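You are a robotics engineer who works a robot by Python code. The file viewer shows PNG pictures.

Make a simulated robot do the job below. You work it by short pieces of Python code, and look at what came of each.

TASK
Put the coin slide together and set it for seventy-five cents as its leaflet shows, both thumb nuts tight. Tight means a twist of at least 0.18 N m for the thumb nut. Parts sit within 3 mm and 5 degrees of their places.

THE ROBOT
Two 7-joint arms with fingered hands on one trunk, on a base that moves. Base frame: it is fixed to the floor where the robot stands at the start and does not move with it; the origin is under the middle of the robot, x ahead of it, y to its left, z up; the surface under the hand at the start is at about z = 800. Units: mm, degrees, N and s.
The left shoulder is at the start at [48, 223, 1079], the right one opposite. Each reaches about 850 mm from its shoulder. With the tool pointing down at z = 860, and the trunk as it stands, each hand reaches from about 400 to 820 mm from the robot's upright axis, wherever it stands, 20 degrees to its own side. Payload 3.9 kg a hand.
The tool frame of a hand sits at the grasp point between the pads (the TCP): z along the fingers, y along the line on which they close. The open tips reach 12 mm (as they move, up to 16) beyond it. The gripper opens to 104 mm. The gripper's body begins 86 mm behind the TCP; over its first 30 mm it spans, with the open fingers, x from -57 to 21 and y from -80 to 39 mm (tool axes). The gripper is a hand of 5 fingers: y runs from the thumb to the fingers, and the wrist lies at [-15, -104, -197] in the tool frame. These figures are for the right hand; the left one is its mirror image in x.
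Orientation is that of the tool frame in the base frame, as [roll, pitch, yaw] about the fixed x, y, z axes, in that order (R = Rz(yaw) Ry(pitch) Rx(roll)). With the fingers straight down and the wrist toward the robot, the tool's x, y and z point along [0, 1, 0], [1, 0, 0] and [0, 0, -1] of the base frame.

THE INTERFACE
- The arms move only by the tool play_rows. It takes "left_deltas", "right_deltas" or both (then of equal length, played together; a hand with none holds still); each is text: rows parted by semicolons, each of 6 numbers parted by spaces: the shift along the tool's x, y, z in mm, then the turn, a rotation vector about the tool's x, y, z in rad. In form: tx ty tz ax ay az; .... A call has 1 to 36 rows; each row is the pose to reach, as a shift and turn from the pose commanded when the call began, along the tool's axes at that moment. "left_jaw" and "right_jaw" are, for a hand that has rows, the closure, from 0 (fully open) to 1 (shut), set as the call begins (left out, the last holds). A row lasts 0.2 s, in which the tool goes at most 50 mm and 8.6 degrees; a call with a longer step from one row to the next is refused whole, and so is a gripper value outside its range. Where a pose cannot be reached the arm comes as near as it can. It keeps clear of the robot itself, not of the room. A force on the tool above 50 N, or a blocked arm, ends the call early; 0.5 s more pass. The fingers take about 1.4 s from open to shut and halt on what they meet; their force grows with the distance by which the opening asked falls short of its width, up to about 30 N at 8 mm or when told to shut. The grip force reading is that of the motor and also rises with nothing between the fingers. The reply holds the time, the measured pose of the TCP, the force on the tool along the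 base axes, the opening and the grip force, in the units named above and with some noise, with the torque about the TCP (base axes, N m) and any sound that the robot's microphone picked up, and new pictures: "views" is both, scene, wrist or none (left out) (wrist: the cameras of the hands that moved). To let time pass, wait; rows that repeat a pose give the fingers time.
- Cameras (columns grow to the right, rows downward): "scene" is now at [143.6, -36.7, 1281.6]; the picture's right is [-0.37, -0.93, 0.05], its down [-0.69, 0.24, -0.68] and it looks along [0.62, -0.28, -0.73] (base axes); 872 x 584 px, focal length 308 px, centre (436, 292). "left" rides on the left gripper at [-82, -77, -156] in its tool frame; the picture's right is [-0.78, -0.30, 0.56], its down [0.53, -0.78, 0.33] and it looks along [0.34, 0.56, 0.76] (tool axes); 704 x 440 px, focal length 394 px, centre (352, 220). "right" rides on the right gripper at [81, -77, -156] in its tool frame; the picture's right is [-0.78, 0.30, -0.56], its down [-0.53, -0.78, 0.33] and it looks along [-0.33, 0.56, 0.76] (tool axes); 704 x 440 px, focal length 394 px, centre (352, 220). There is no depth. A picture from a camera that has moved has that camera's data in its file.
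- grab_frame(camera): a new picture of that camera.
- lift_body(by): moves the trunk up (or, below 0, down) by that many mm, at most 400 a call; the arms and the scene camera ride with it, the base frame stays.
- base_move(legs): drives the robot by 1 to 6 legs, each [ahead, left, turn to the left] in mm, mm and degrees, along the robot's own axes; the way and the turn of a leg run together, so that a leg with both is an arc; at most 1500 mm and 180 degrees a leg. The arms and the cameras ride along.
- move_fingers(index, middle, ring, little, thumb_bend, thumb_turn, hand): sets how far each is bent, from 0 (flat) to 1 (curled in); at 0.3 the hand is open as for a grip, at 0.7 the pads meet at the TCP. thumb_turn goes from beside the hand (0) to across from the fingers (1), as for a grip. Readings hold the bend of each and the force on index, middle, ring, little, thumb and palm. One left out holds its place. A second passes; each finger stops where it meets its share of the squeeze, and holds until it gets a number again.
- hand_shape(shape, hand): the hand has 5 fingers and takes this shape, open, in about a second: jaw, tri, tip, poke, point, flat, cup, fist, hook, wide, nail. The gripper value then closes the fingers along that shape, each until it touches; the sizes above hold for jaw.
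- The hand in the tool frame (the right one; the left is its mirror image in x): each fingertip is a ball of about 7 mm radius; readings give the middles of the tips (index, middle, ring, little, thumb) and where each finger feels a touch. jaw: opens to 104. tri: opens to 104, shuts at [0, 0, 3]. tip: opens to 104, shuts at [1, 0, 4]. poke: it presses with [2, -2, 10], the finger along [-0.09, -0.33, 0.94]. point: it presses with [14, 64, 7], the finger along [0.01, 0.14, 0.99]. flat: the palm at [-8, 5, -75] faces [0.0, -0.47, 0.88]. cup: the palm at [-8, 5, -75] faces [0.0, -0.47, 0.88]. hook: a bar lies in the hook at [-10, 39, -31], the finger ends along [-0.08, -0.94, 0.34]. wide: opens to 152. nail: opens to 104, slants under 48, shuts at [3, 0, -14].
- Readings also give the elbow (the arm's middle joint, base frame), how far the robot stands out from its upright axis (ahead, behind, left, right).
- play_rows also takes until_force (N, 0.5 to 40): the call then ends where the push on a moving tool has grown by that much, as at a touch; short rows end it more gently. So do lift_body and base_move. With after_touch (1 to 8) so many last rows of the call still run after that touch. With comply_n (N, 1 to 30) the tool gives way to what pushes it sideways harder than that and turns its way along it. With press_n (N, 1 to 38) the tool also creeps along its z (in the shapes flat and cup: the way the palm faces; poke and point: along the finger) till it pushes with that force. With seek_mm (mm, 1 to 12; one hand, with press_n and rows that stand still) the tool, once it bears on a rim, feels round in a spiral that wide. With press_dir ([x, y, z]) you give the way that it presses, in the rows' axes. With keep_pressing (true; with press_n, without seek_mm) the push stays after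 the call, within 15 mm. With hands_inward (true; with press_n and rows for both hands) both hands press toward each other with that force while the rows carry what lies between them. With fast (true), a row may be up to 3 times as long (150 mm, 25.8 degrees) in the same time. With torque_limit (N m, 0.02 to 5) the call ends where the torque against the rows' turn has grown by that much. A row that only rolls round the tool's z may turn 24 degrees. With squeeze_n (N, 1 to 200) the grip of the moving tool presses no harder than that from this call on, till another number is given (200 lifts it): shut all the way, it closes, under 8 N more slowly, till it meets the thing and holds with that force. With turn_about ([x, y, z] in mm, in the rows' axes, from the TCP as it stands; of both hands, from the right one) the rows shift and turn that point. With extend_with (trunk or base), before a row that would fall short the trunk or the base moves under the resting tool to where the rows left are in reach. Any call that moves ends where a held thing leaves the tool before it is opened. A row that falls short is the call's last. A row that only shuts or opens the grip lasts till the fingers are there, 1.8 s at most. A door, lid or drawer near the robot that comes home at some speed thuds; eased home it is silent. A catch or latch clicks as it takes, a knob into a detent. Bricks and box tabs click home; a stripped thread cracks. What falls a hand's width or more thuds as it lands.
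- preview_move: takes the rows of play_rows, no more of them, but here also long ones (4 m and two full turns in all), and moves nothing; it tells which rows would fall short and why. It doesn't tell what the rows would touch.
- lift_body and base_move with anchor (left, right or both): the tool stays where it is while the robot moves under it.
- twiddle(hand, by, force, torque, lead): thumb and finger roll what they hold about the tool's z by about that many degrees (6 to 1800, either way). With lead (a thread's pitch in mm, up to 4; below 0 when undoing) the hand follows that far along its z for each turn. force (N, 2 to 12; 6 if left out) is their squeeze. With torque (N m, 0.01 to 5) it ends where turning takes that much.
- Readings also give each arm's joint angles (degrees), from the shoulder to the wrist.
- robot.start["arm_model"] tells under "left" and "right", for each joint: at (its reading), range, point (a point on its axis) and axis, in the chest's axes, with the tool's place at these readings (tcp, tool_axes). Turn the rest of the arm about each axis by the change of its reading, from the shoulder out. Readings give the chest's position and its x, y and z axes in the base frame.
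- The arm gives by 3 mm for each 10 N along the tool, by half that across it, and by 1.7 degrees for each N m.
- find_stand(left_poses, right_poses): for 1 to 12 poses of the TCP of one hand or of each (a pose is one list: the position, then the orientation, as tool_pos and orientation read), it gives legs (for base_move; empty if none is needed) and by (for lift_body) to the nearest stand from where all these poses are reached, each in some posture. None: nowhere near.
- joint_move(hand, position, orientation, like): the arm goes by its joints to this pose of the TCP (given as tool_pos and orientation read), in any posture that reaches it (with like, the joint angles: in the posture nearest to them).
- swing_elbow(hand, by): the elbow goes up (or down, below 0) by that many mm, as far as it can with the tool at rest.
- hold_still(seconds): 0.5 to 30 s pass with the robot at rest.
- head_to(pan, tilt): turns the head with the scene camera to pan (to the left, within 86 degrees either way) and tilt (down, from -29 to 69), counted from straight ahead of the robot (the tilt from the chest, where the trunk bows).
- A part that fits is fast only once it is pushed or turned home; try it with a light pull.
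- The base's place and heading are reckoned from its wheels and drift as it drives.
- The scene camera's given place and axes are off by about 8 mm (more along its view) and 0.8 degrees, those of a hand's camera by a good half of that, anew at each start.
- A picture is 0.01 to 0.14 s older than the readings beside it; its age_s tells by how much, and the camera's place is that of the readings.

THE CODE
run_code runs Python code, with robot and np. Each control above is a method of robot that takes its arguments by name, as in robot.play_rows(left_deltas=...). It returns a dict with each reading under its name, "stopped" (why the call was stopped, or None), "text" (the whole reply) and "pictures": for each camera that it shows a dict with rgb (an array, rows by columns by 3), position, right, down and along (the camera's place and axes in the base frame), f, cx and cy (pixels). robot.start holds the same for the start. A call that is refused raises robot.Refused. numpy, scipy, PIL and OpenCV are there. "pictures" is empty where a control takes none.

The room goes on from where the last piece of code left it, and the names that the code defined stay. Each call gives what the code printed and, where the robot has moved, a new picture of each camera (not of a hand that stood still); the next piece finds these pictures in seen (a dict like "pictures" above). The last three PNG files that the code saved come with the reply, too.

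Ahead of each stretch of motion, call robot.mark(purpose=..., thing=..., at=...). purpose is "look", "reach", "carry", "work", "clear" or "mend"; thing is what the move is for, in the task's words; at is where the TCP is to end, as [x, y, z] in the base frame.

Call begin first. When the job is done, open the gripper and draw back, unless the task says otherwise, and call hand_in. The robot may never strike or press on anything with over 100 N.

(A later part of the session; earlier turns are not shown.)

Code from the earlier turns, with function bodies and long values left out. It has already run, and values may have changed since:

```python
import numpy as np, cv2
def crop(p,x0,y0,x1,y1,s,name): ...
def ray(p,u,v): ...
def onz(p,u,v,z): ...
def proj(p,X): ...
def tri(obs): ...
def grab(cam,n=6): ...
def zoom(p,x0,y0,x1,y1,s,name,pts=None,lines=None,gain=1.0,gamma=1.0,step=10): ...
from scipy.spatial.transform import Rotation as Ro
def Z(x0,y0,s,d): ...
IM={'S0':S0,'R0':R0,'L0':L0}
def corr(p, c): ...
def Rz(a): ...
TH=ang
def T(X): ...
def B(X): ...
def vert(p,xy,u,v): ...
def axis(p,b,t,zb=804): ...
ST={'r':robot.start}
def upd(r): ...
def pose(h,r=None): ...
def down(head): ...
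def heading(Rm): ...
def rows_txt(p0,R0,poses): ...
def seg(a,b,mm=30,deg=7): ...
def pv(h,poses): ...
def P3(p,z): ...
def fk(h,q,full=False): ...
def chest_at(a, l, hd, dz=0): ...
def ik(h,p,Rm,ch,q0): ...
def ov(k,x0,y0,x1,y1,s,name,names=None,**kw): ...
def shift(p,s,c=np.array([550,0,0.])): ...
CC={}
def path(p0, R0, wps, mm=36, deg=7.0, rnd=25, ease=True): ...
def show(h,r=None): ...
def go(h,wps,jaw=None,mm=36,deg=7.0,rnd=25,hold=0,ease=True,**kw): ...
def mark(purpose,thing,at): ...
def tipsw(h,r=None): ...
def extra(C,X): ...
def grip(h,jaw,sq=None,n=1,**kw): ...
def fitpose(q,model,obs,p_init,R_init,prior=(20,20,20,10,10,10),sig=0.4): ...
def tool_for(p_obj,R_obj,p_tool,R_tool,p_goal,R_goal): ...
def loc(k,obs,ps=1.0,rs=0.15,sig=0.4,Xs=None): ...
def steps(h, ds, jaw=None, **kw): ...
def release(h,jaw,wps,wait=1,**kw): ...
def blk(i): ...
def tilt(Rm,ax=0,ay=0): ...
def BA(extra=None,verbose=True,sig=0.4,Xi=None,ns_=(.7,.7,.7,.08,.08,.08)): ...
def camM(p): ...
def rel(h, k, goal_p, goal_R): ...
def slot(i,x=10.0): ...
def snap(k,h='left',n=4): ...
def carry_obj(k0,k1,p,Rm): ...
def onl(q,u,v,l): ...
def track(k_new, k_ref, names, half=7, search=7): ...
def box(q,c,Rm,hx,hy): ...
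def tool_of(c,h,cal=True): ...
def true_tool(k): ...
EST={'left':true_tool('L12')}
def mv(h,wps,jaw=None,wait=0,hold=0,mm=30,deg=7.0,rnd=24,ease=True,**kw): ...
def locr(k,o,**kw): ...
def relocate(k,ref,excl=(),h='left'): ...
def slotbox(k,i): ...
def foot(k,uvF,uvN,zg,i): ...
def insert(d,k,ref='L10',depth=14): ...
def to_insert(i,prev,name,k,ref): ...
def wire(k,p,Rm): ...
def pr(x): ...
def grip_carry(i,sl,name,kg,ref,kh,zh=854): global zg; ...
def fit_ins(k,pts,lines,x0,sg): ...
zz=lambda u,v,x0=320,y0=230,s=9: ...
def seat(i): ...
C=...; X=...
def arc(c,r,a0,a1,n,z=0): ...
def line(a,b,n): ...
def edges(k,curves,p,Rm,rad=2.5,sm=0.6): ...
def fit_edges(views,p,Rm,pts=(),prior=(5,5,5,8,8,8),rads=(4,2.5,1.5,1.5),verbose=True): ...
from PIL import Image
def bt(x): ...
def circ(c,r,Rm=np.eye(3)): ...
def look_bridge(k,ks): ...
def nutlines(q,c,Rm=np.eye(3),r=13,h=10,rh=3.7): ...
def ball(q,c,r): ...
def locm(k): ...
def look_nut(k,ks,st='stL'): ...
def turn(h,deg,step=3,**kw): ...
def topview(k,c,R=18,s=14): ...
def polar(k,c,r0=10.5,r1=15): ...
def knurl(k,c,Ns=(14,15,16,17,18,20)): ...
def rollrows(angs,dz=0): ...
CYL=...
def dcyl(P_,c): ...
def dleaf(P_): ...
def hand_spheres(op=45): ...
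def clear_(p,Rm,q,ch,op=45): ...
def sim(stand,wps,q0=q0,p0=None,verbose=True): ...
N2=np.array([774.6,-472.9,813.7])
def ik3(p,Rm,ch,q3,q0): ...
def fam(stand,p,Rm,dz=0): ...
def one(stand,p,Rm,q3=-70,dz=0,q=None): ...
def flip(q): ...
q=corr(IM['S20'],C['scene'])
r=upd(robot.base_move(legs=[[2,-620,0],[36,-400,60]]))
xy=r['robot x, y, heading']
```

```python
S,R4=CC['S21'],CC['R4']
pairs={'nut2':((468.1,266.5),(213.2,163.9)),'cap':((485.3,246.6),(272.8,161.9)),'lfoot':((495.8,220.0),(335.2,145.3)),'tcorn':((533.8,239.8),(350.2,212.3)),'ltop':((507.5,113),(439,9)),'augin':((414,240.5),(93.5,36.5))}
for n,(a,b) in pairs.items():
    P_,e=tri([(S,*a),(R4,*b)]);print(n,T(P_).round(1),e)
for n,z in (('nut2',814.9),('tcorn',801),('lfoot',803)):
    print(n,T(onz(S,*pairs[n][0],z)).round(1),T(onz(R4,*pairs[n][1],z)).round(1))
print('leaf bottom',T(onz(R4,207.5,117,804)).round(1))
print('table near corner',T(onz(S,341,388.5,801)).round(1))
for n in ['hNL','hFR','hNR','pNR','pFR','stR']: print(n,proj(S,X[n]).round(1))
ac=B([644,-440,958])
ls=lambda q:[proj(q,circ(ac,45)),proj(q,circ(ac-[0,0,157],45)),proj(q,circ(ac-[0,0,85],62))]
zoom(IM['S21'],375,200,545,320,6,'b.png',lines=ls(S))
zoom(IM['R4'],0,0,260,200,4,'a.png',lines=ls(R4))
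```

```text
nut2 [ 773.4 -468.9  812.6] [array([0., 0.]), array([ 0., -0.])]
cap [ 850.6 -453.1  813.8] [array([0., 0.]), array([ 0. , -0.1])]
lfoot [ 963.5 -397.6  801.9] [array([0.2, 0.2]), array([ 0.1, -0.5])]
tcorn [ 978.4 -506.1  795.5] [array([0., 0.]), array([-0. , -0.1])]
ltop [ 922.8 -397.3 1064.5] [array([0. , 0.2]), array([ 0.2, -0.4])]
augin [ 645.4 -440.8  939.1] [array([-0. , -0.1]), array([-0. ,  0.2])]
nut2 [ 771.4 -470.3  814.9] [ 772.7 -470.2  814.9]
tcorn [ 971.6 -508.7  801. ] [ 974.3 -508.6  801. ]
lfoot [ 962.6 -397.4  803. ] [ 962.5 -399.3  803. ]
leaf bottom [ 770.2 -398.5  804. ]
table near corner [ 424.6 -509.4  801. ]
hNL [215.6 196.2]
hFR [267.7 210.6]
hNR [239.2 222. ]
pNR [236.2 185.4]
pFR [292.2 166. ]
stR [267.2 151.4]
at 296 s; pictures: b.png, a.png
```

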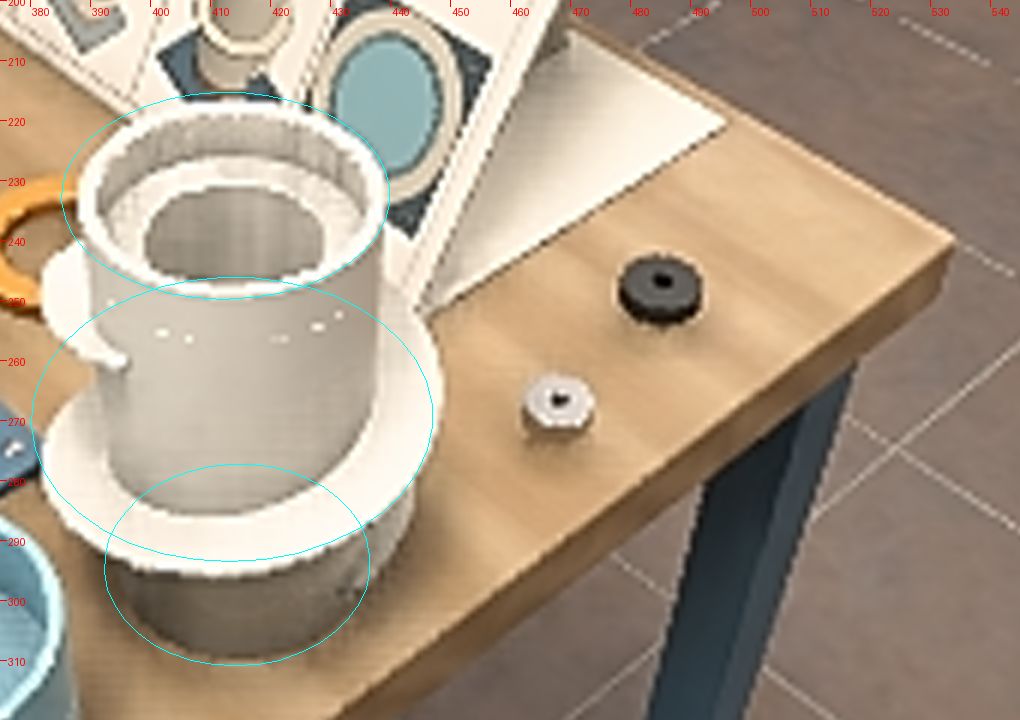

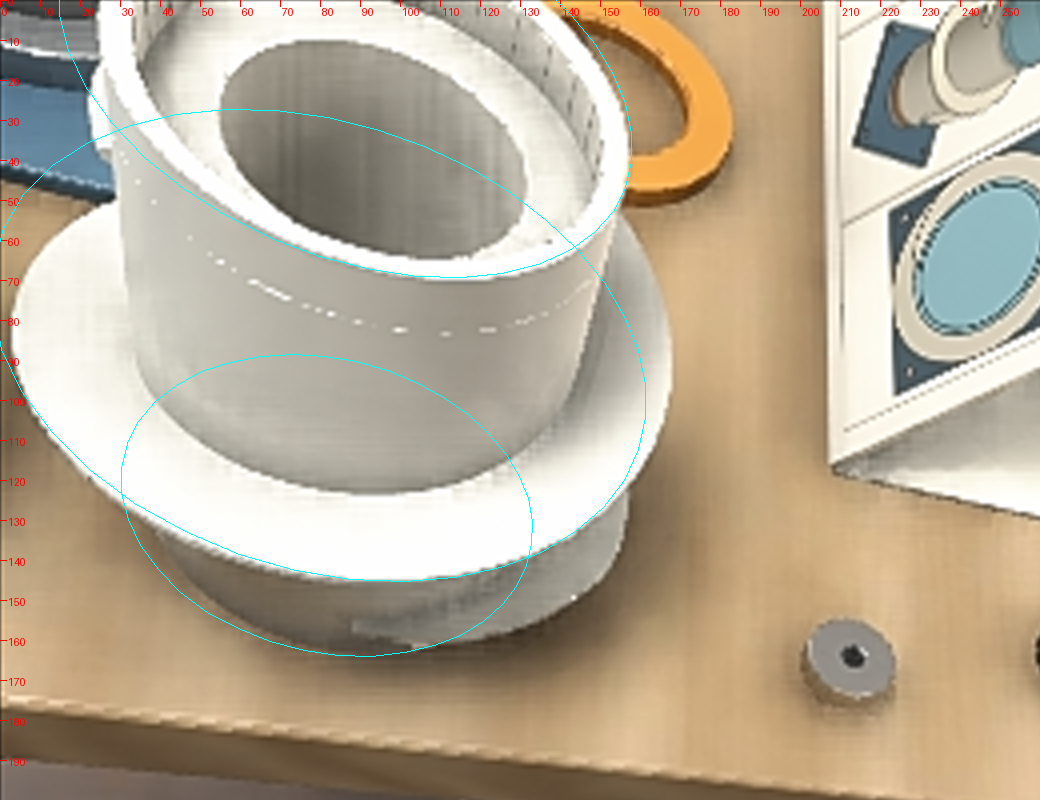

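```python
CYL.update({'auger':(646,-441,43,959),'flight':(646,-441,63,925),'cap':(850.6,-453,15,817)})
N2=np.array([772.7,-470.2,813.7]);X['nut2']=B([772.7,-470.2,814.9])
R2n=down(TH+83)
EST['right']=pose('right')
wps=[(B([768,-545,935]),down(TH+79)),(B(N2+[0,0,40]),R2n)]
q=sim((293,-868,60.3),wps+[(B(N2),R2n)],q0=np.array(ST['r']['right_joint angles']),p0=EST['right'])
print(pv('right',wps+[(B(N2),R2n)]))
```

```text
[ 756. -652. 1055.] 64 e 0.0 [124, 75, -82, 124, -92, 88, -134] {'hand': ('auger', 193), 'arm': ('auger', 344)} [  827. -1009.  1129.]
[ 759. -622. 1022.] 68 e 0.0 [122, 73, -89, 123, -96, 79, -137] {'hand': ('flight', 156), 'arm': ('auger', 304)} [ 829. -998. 1128.]
[ 762. -593.  989.] 72 e 0.0 [117, 70, -92, 120, -99, 72, -140] {'hand': ('flight', 121), 'arm': ('auger', 265)} [ 833. -980. 1123.]
[ 766. -564.  957.] 76 e 0.0 [114, 67, -96, 116, -101, 65, -143] {'hand': ('flight', 91), 'arm': ('auger', 226)} [ 835. -960. 1120.]
[ 769. -535.  924.] 79 e 0.0 [112, 63, -100, 111, -103, 58, -146] {'hand': ('flight', 69), 'arm': ('auger', 189)} [ 836. -934. 1118.]
[ 771. -505.  891.] 81 e 0.0 [109, 58, -104, 105, -104, 52, -147] {'hand': ('flight', 56), 'arm': ('auger', 151)} [ 835. -905. 1115.]
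[ 772. -479.  856.] 83 e 0.0 [106, 53, -107, 99, -105, 46, -148] {'hand': ('leaf', 33), 'arm': ('auger', 116)} [ 832. -877. 1107.]
[ 773. -470.  814.] 83 e 0.0 [102, 50, -109, 96, -108, 41, -147] {'hand': ('leaf', 17), 'arm': ('flight', 90)} [ 830. -862. 1093.]
every row is in reach
right fingertips at the last pose, as now bent (base frame): [[536.0, -696.0, 811.0], [551.0, -704.0, 810.0], [565.0, -713.0, 814.0], [577.0, -722.0, 833.0], [480.0, -799.0, 812.0]]
at 296 s; pictures: scene
```

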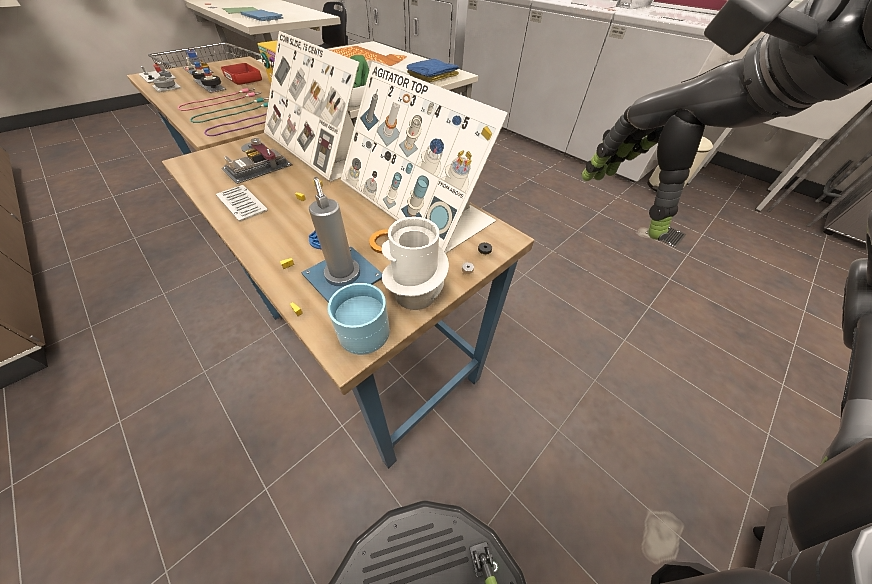

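```python
mark('reach','thumb nut',B(N2))
r=upd(robot.hand_shape(shape='tip',hand='right'))
r=mv('right',wps,jaw=0.58,mm=34,rnd=50)
print(T(r['right_elbow']).round())
snap('R5','right',6);snap('S22','scene',6)
q=corr(IM['R5'],C['right']);CC['R5']=q
zoom(IM['R5'],250,220,420,380,7,'a.png',lines=nutlines(q,X['nut2']))
zoom(IM['S22'],375,160,545,320,6,'b.png')
```

```text
t 301.4 stopped None | T [ 773.3 -471.7  853.5] head 82.89 rp [179.9, 0.0] F [-0.2 -0.2  0.2] Tq [0.01, 0.03, -0.01] w 42.6 gf 0.1
   ff [0.1, 0.2, 0.1, 0.1, 0.0, 0.0] bend [0.53, 0.93, 0.95, 0.96, 0.53, 1.0] tips [[-0.1, 28.6, 4.1], [-9.2, -4.0, -47.0], [-24.8, -6.6, -54.3], [-35.9, -7.2, -61.4], [-0.1, -30.0, 3.2]] q [67.1, 47.1, -52.0, 97.4, -120.2, 71.0, -161.8]
    ["right joints allow a turn about the tool's z of: [180.0, -10.0]"]
[ 812. -865.  972.]
at 301 s; pictures: scene, right, a.png, b.png
```

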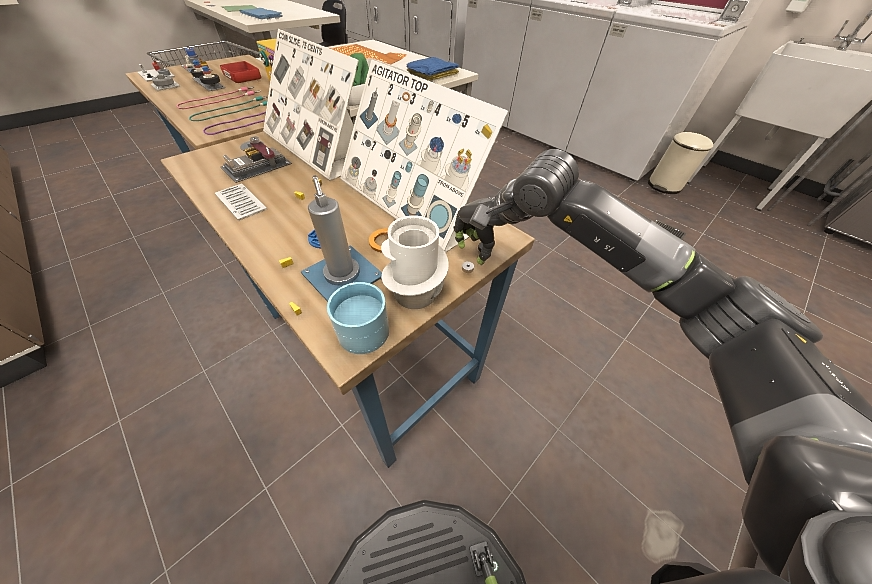

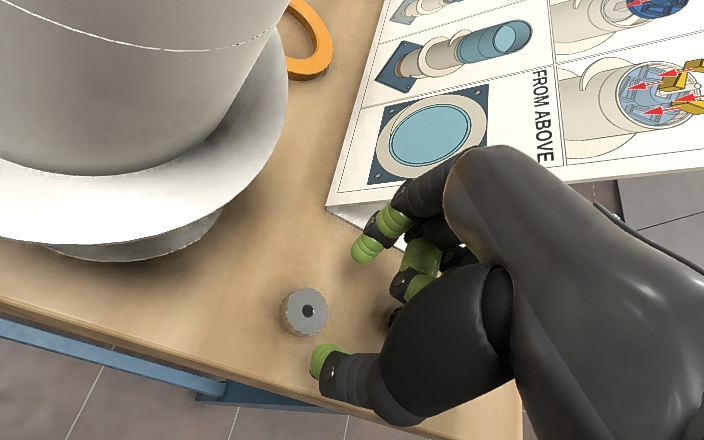

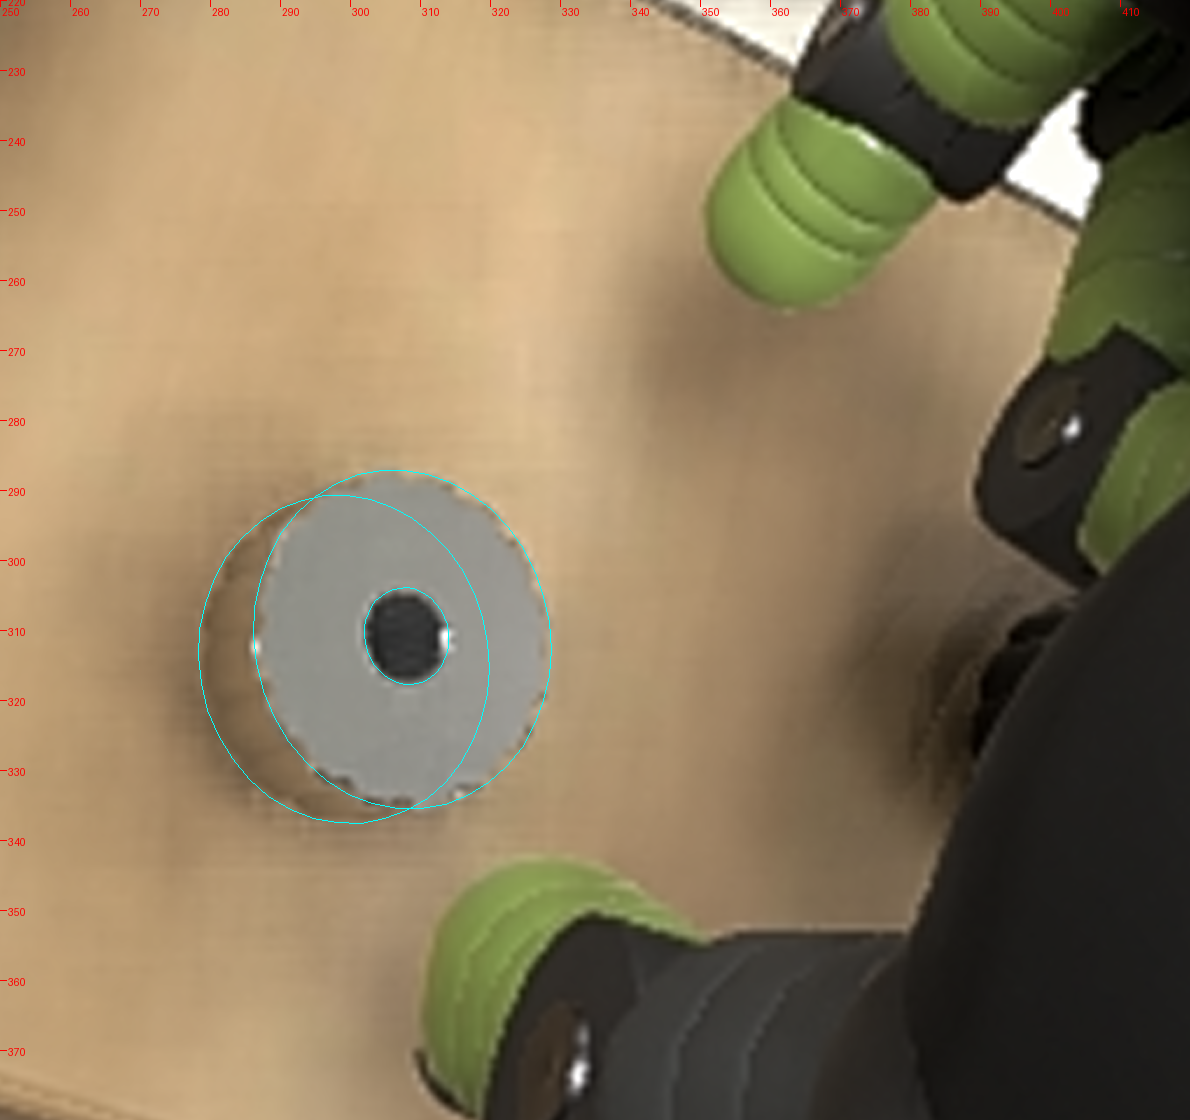

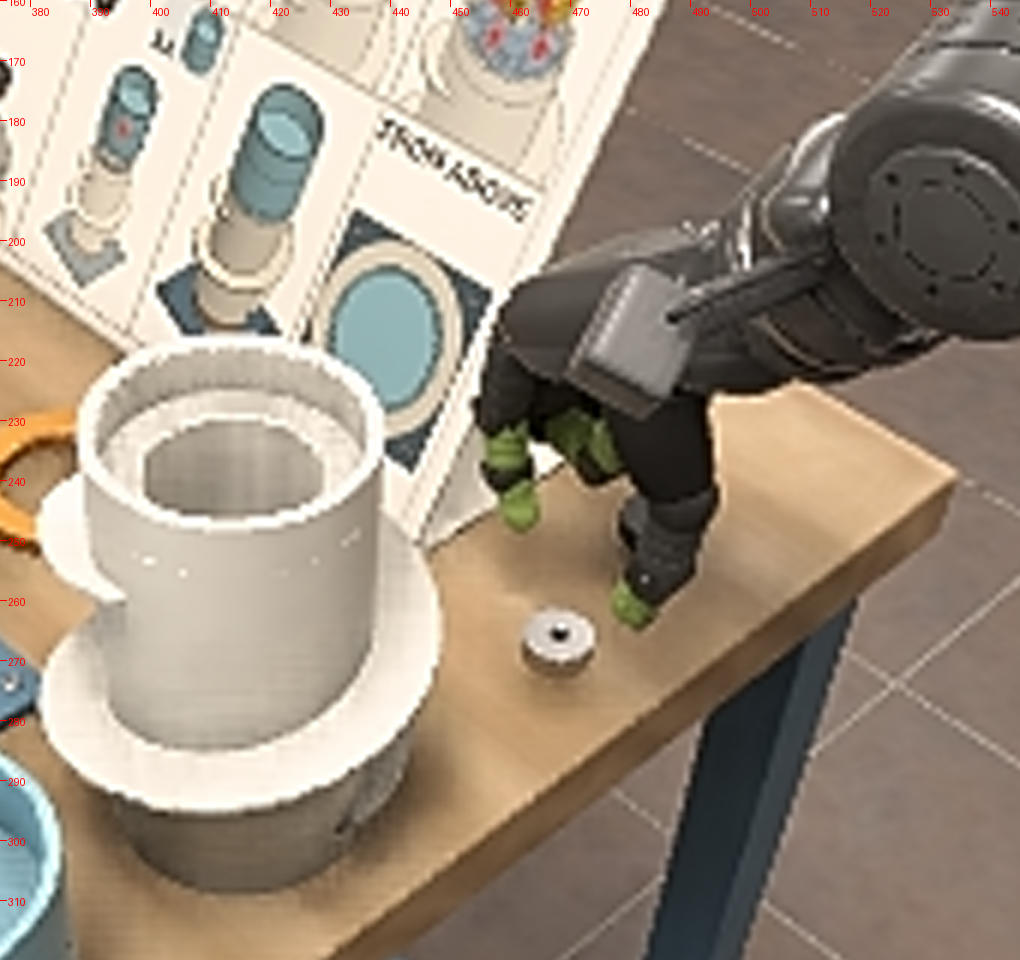

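```python
pt,Rt=true_tool('R5');print(T(pt).round(1),np.round(Ro.from_matrix(R2n.T@Rt).as_rotvec(degrees=True),2))
q=CC['R5']
tp=pt+np.array([[0,28.8,4.1],[0,-29.5,3.1]])@Rt.T
zoom(IM['R5'],290,220,400,390,7,'a.png',lines=[ball(q,tp[0],7),ball(q,tp[1],7.5)])
nc=onz(q,307.8,310.9,814.9);print(T(nc).round(1),(Rt.T@(nc-pt)).round(1))
print(T(tri([(q,307.8,310.9),(corr(IM['S22'],C['scene']),468.1,265.6),(CC['R4'],213.2,163.9)])[0]))
```

```text
[ 774.  -471.3  854. ] [-0.1 -0.2 -0. ]
[ 772.5 -470.3  814.9] [ 1.8  0.7 39.1]
[ 773.1 -469.3  813.2]
at 301 s; pictures: a.png
```

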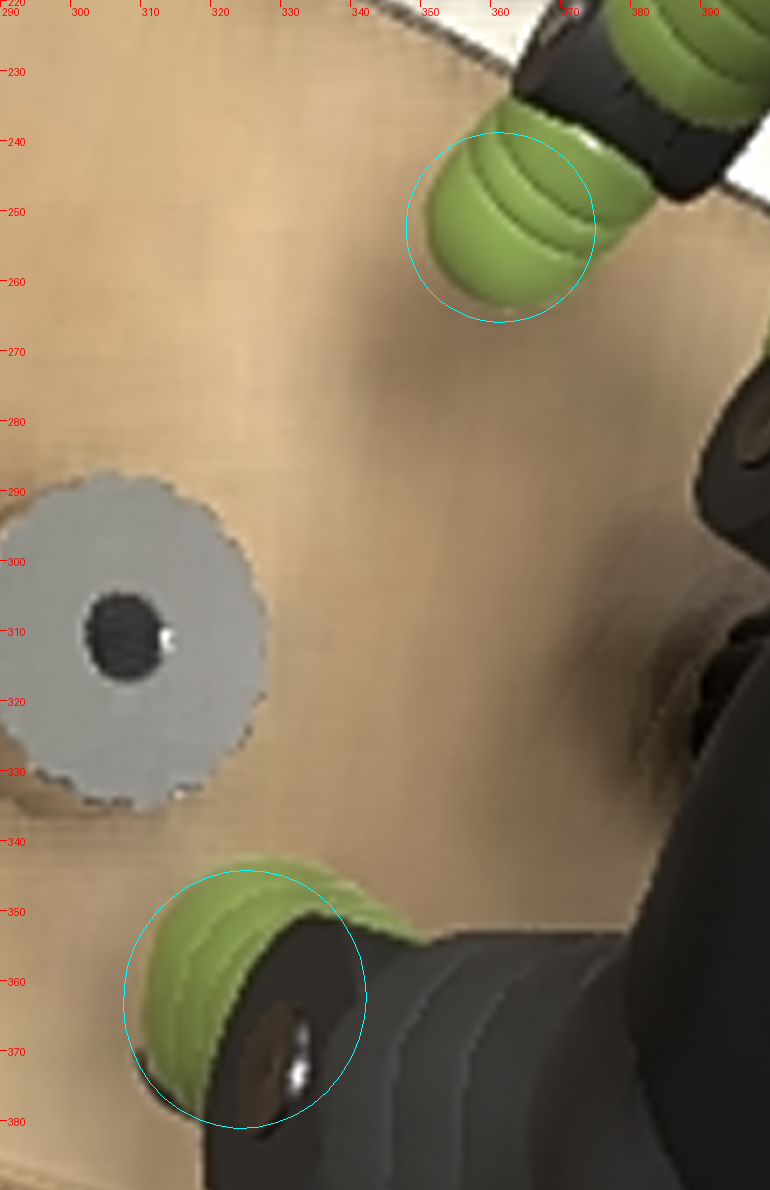

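```python
off=np.array([-0.6,1.0,0])
print(proj(q,pt+Rt@(off+[0,0,-2])).round(1))
EST['right']=(pt,pose('right')[1])
g2=nc-R2n@off;g2[2]=814.2
r=mv('right',[(g2,R2n)],mm=13)
snap('R6','right',6)
q=corr(IM['R6'],C['right']);CC['R6']=q
zoom(IM['R6'],290,220,400,390,7,'a.png',lines=nutlines(q,nc))
```

```text
[353.2 298.5]
t 302.8 stopped None | T [ 771.  -470.6  815.2] head 82.89 rp [179.9, 0.0] F [-0.3 -0.1  0.4] Tq [-0.01, 0.0, 0.01] w 42.6 gf 0.0
   ff [0.1, 0.1, 0.0, 0.0, 0.0, 0.0] bend [0.53, 0.93, 0.95, 0.96, 0.53, 1.0] tips [[-0.1, 28.6, 4.1], [-9.2, -4.0, -47.0], [-24.8, -6.6, -54.3], [-35.9, -7.2, -61.4], [-0.1, -30.0, 3.2]] q [63.4, 46.8, -53.6, 96.4, -122.9, 66.3, -161.7]
    ["right joints allow a turn about the tool's z of: [180.0, -10.0]"]
at 303 s; pictures: scene, right, a.png
```

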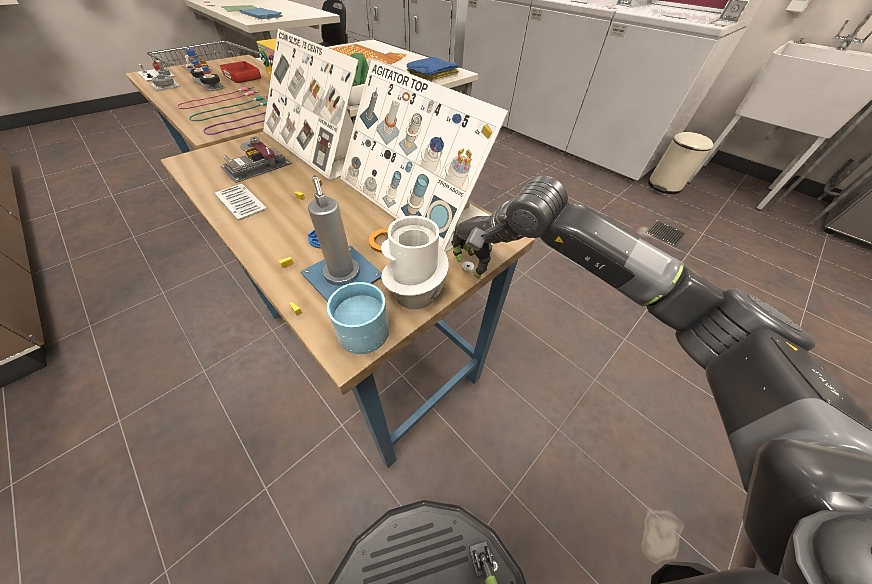

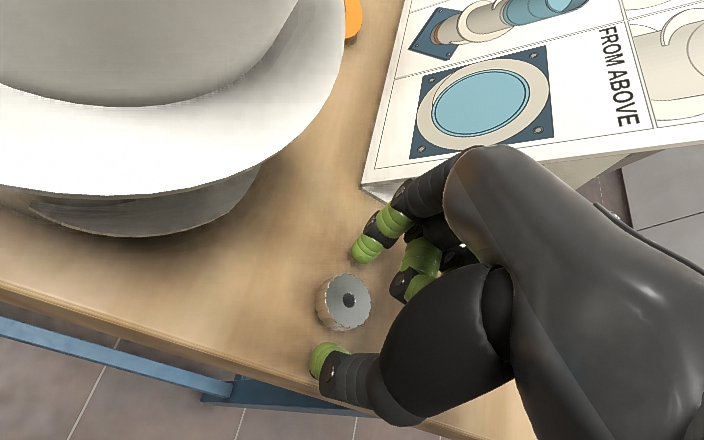

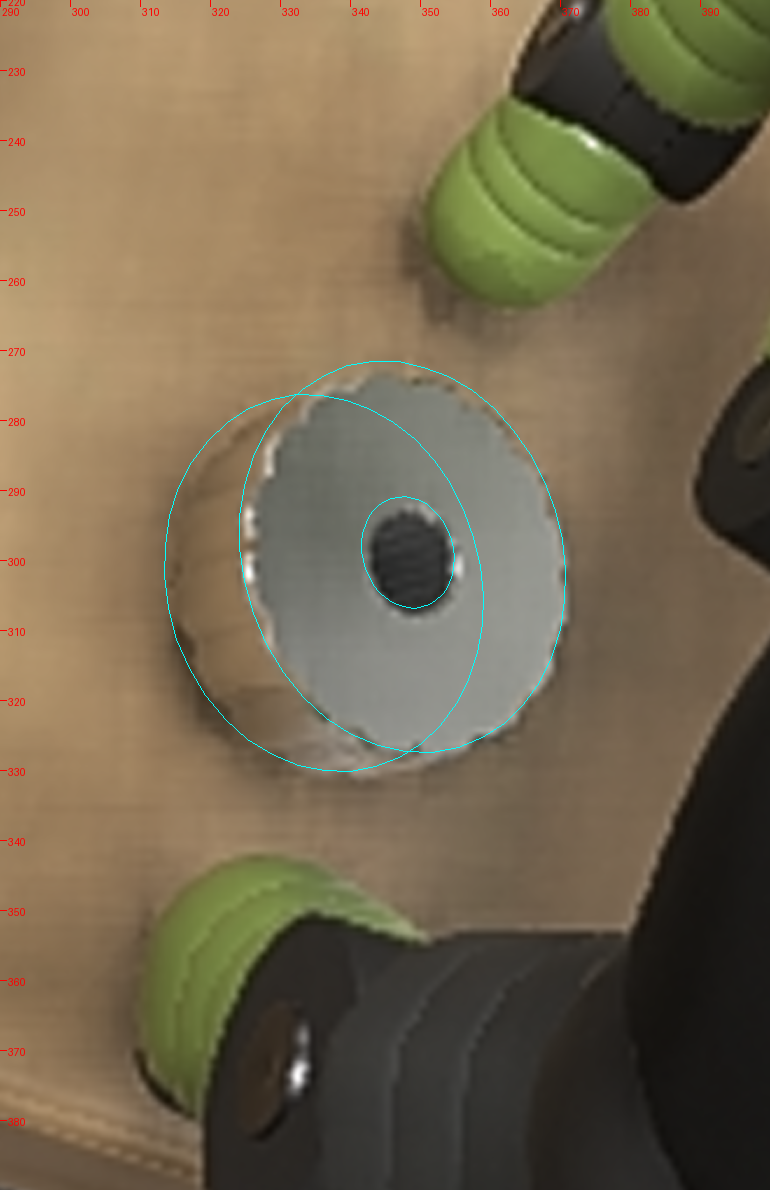

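```python
r=upd(robot.play_rows(right_deltas='; '.join(['0.4 -0.4 2.3 0 0 0']*7),right_jaw=1.0,squeeze_n=6));show('right')
snap('R7','right',6)
q=corr(IM['R7'],C['right']);CC['R7']=q
zoom(IM['R7'],295,235,405,360,9,'a.png',lines=nutlines(q,nc))
```

```text
t 304.6 stopped None | T [ 771.9 -472.1  813.7] head 82.89 rp [179.9, 0.0] F [0.5 1.1 0.3] Tq [0.01, -0.03, 0.0] w 17.2 gf 5.8
   ff [5.8, 0.0, 0.0, 0.0, 5.7, 0.1] bend [0.63, 0.97, 0.99, 1.0, 0.6, 1.0] tips [[-0.6, 15.0, 4.9], [-9.1, -3.1, -53.2], [-25.2, -7.7, -60.9], [-36.1, -6.9, -66.7], [0.4, -21.4, 2.3]] q [63.2, 46.9, -53.6, 96.6, -123.0, 66.2, -161.6]
    ['left_mean force: [-0.13, -0.07, 0.08]', 'right_mean force: [0.07, 0.2, 0.16]', 'right_touch: [[-0.3, 10.7, 4.8], -, -, -, [-0.1, -14.8, 3.0]]', "right joints allow a turn about the tool's z of: [180.0, -10.0]"]
at 305 s; pictures: scene, right, a.png
```

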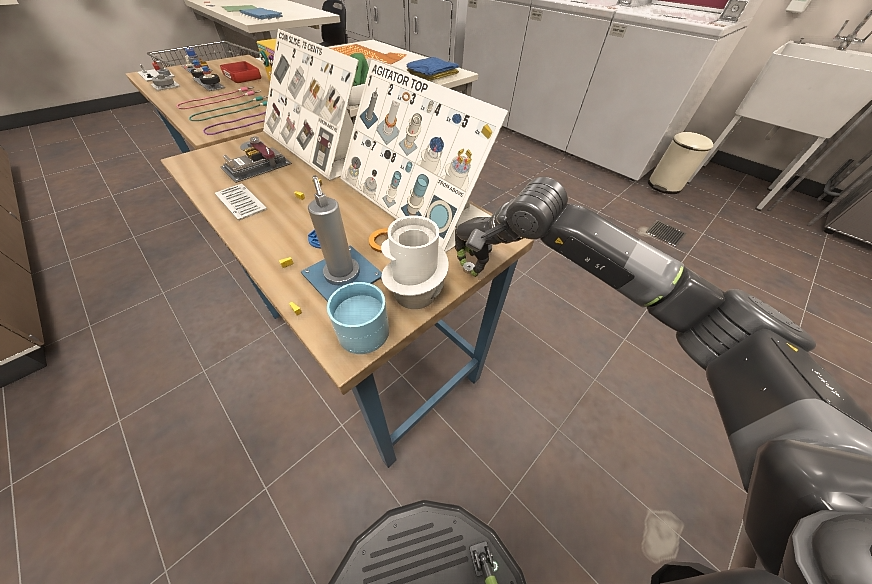

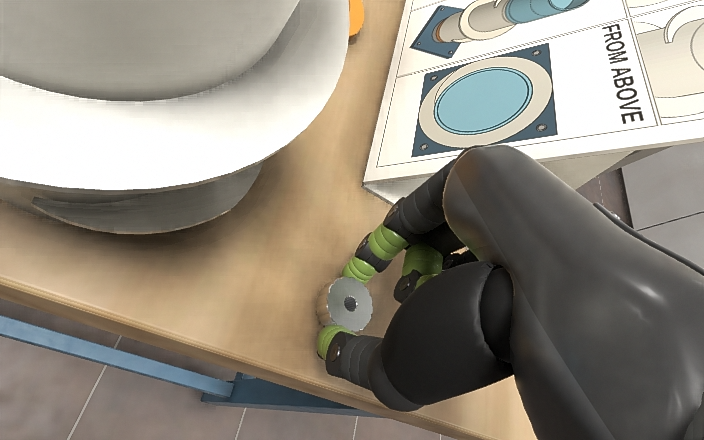

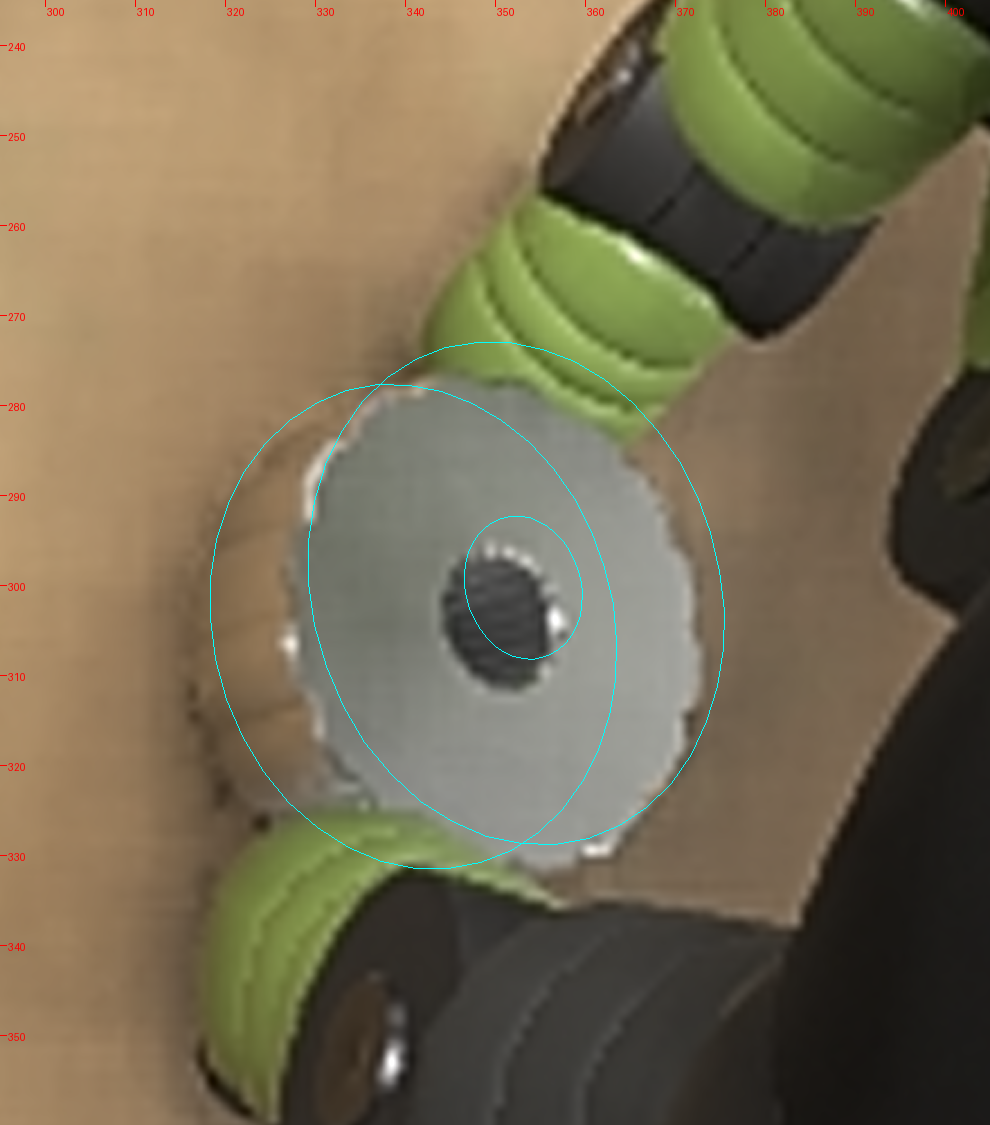

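```python
print(T(tri([(CC['S21'],316.5,179),(corr(IM['S20'],C['scene']),124.5,208),(corr(IM['S19'],C['scene']),536.5,202.5)])[0]))
print('cabinet',T(onz(CC['S21'],46,366,0)).round(),T(onz(CC['S21'],0,388,0)).round())
for st in [(130,0,25),(130,60,20),(120,100,15),(140,-60,30)]:
    for hd in (45,20,-5):
        print(st,hd,one(st,B([658,206,856]),down(TH+hd),q3=-55,q=np.array([70,30,-55,80,-130,75,-130.]))[::4])
```

```text
[ 565.2 -305.6 1024.8]
cabinet [-364.  856.    0.] [-508.  856.    0.]
(130, 0, 25) 45 ([68, 21, -55, 97, -141, 85, -142], array([ 562., -156.,  937.]))
(130, 0, 25) 20 ([67, 14, -55, 96, -155, 100, -121], array([ 552., -119.,  927.]))
(130, 0, 25) -5 ([68, 6, -55, 89, -165, 114, -103], array([538., -75., 928.]))
(130, 60, 20) 45 ([67, 24, -55, 102, -137, 84, -145], array([ 546., -154.,  936.]))
(130, 60, 20) 20 ([66, 18, -55, 102, -152, 100, -123], array([ 539., -117.,  924.]))
(130, 60, 20) -5 ([66, 9, -55, 97, -163, 115, -105], array([531., -71., 919.]))
(120, 100, 15) 45 ([68, 24, -55, 101, -134, 82, -150], array([ 516., -147.,  938.]))
(120, 100, 15) 20 ([66, 18, -55, 102, -150, 97, -127], array([ 513., -113.,  925.]))
(120, 100, 15) -5 ([66, 10, -55, 97, -162, 112, -109], array([508., -68., 919.]))
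(140, -60, 30) 45 ([69, 18, -55, 93, -144, 87, -139], array([ 581., -159.,  938.]))
(140, -60, 30) 20 ([68, 10, -55, 91, -158, 101, -118], array([ 565., -122.,  932.]))
(140, -60, 30) -5 ([70, 3, -55, 82, -167, 114, -100], array([548., -80., 937.]))
at 305 s; pictures: none, as the robot has not moved
```

```python
EST['right']=pose('right')
p0=EST['right'][0]
wps=[(p0+[0,0,45],R2n),(B([765,-505,935]),R2n),(B([702,-595,1075]),down(TH+80))]
print(pv('right',wps))
mark('carry','thumb nut',wps[-1][0])
r=mv('right',wps,mm=32,rnd=40)
snap('R8','right',6)
zoom(IM['R8'],295,235,405,360,9,'a.png')
```

```text
every row is in reach
right fingertips at the last pose, as now bent (base frame): [[403.0, -818.0, 1069.0], [401.0, -838.0, 1127.0], [412.0, -850.0, 1135.0], [421.0, -857.0, 1141.0], [383.0, -848.0, 1071.0]]
t 307.5 stopped None | T [ 703.  -594.  1074.1] head 80.49 rp [-179.7, -0.2] F [-0.5  0.2  0.1] Tq [0.0, 0.02, -0.01] w 16.8 gf 6.0
   ff [5.7, 0.0, 0.0, 0.0, 5.7, 0.1] bend [0.63, 1.0, 1.0, 1.0, 0.61, 1.0] tips [[-0.6, 15.0, 4.9], [-7.9, -2.7, -59.0], [-24.6, -3.5, -65.9], [-36.6, -5.1, -71.3], [0.4, -21.4, 2.3]] q [92.1, 54.7, -43.0, 117.9, -96.7, 100.8, -143.1]
    ['right_touch: [[0.2, 10.5, 5.6], -, -, -, [-0.1, -15.2, 2.4]]', "right joints allow a turn about the tool's z of: [330.0, -20.0]"]
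at 307 s; pictures: scene, right, a.png
```

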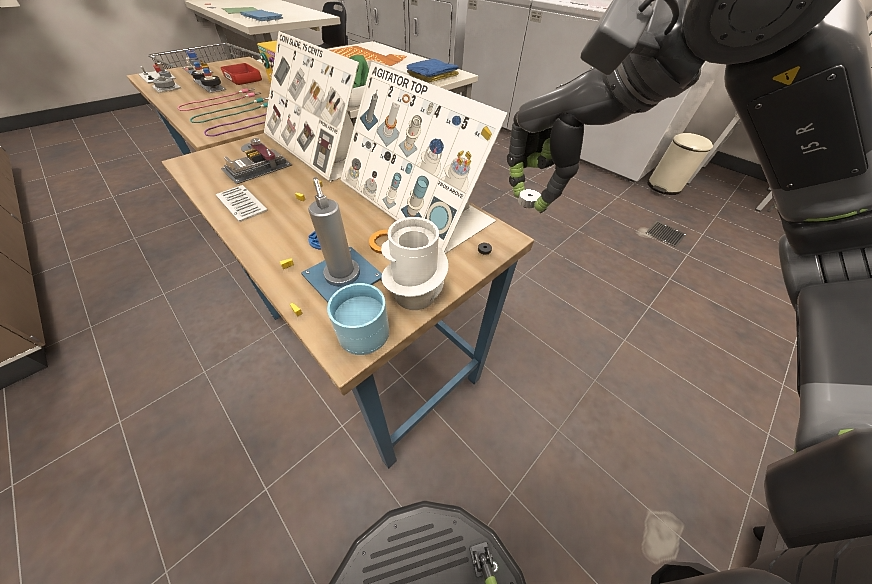

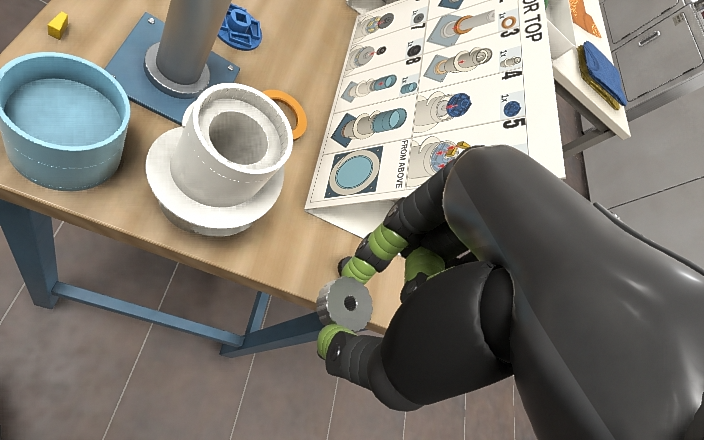

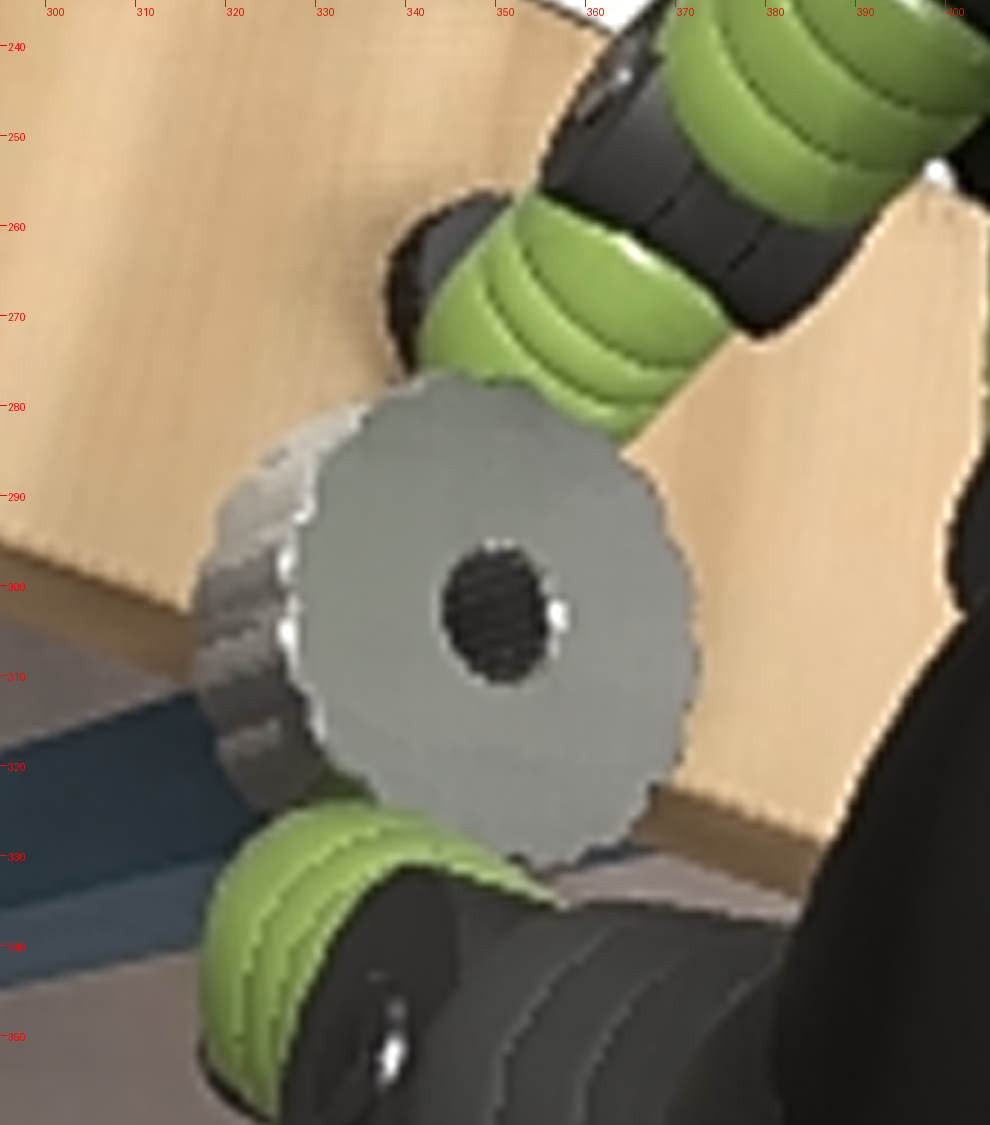

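```python
def leg(s0,s1):
    D=(Rz(-s0[2])@np.r_[np.subtract(s1[:2],s0[:2]),0])[:2];t=np.radians(s1[2]-s0[2])
    s,c=(np.sin(t)/t,(1-np.cos(t))/t) if abs(t)>1e-6 else (1,0)
    v=np.array([[s,c],[-c,s]])@D/(s*s+c*c);return [round(float(v[0]),1),round(float(v[1]),1),round(float(s1[2]-s0[2]),1)]
legs=[leg((293,-868,60.3),(88,-560,25)),leg((88,-560,25),(110,-10,25))];print(legs)
mark('carry','thumb nut',B([602,-23,1075]))
r=upd(robot.base_move(legs=legs));show('right')
xy=r['robot x, y, heading'];print(T([xy[0],xy[1],0]).round(),xy[2]-TH,T(r['right_elbow']).round())
snap('S23','scene',6);snap('R9','right',6)
S=corr(IM['S23'],C['scene']);Rq=corr(IM['R9'],C['right'])
nm=['sNL','sNR','sFR','sFL','pNL','pNR','pFR','stL','stR','hFL','hFR','hNL','hNR','hs1','hs2']
u,v=proj(S,B([600,200,820])).astype(int)
zoom(IM['S23'],u-90,v-60,u+110,v+90,7,'b.png',pts=[proj(S,X[n]) for n in nm])
zoom(IM['R9'],0,0,704,440,2,'a.png',pts=[proj(Rq,X[n]) for n in nm],step=50)
```

```text
[[58.8, 371.3, -35.3], [252.4, 489.2, 0.0]]
t 313.1 stopped None | T [ 601.7  -29.6 1073.1] head 44.99 rp [-179.7, -0.1] F [ 0.5 -0.6  0.1] Tq [-0.0, -0.01, 0.02] w 16.7 gf 6.2
   ff [6.6, 0.0, 0.1, 0.1, 6.6, 0.0] bend [0.63, 1.0, 1.0, 1.0, 0.61, 1.0] tips [[0.8, 14.0, 5.3], [-7.9, -2.7, -59.0], [-24.6, -3.5, -65.9], [-36.6, -5.1, -71.3], [0.4, -21.4, 2.3]] q [92.2, 54.6, -43.2, 118.0, -97.1, 101.1, -142.6]
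    ['right_touch: [[0.7, 9.3, 5.3], -, -, -, [-0.3, -14.7, 2.8]]']
[108. -11.   0.] 25.087130585712757 [ 536. -348. 1081.]
at 313 s; pictures: scene, right, left, b.png, a.png
```

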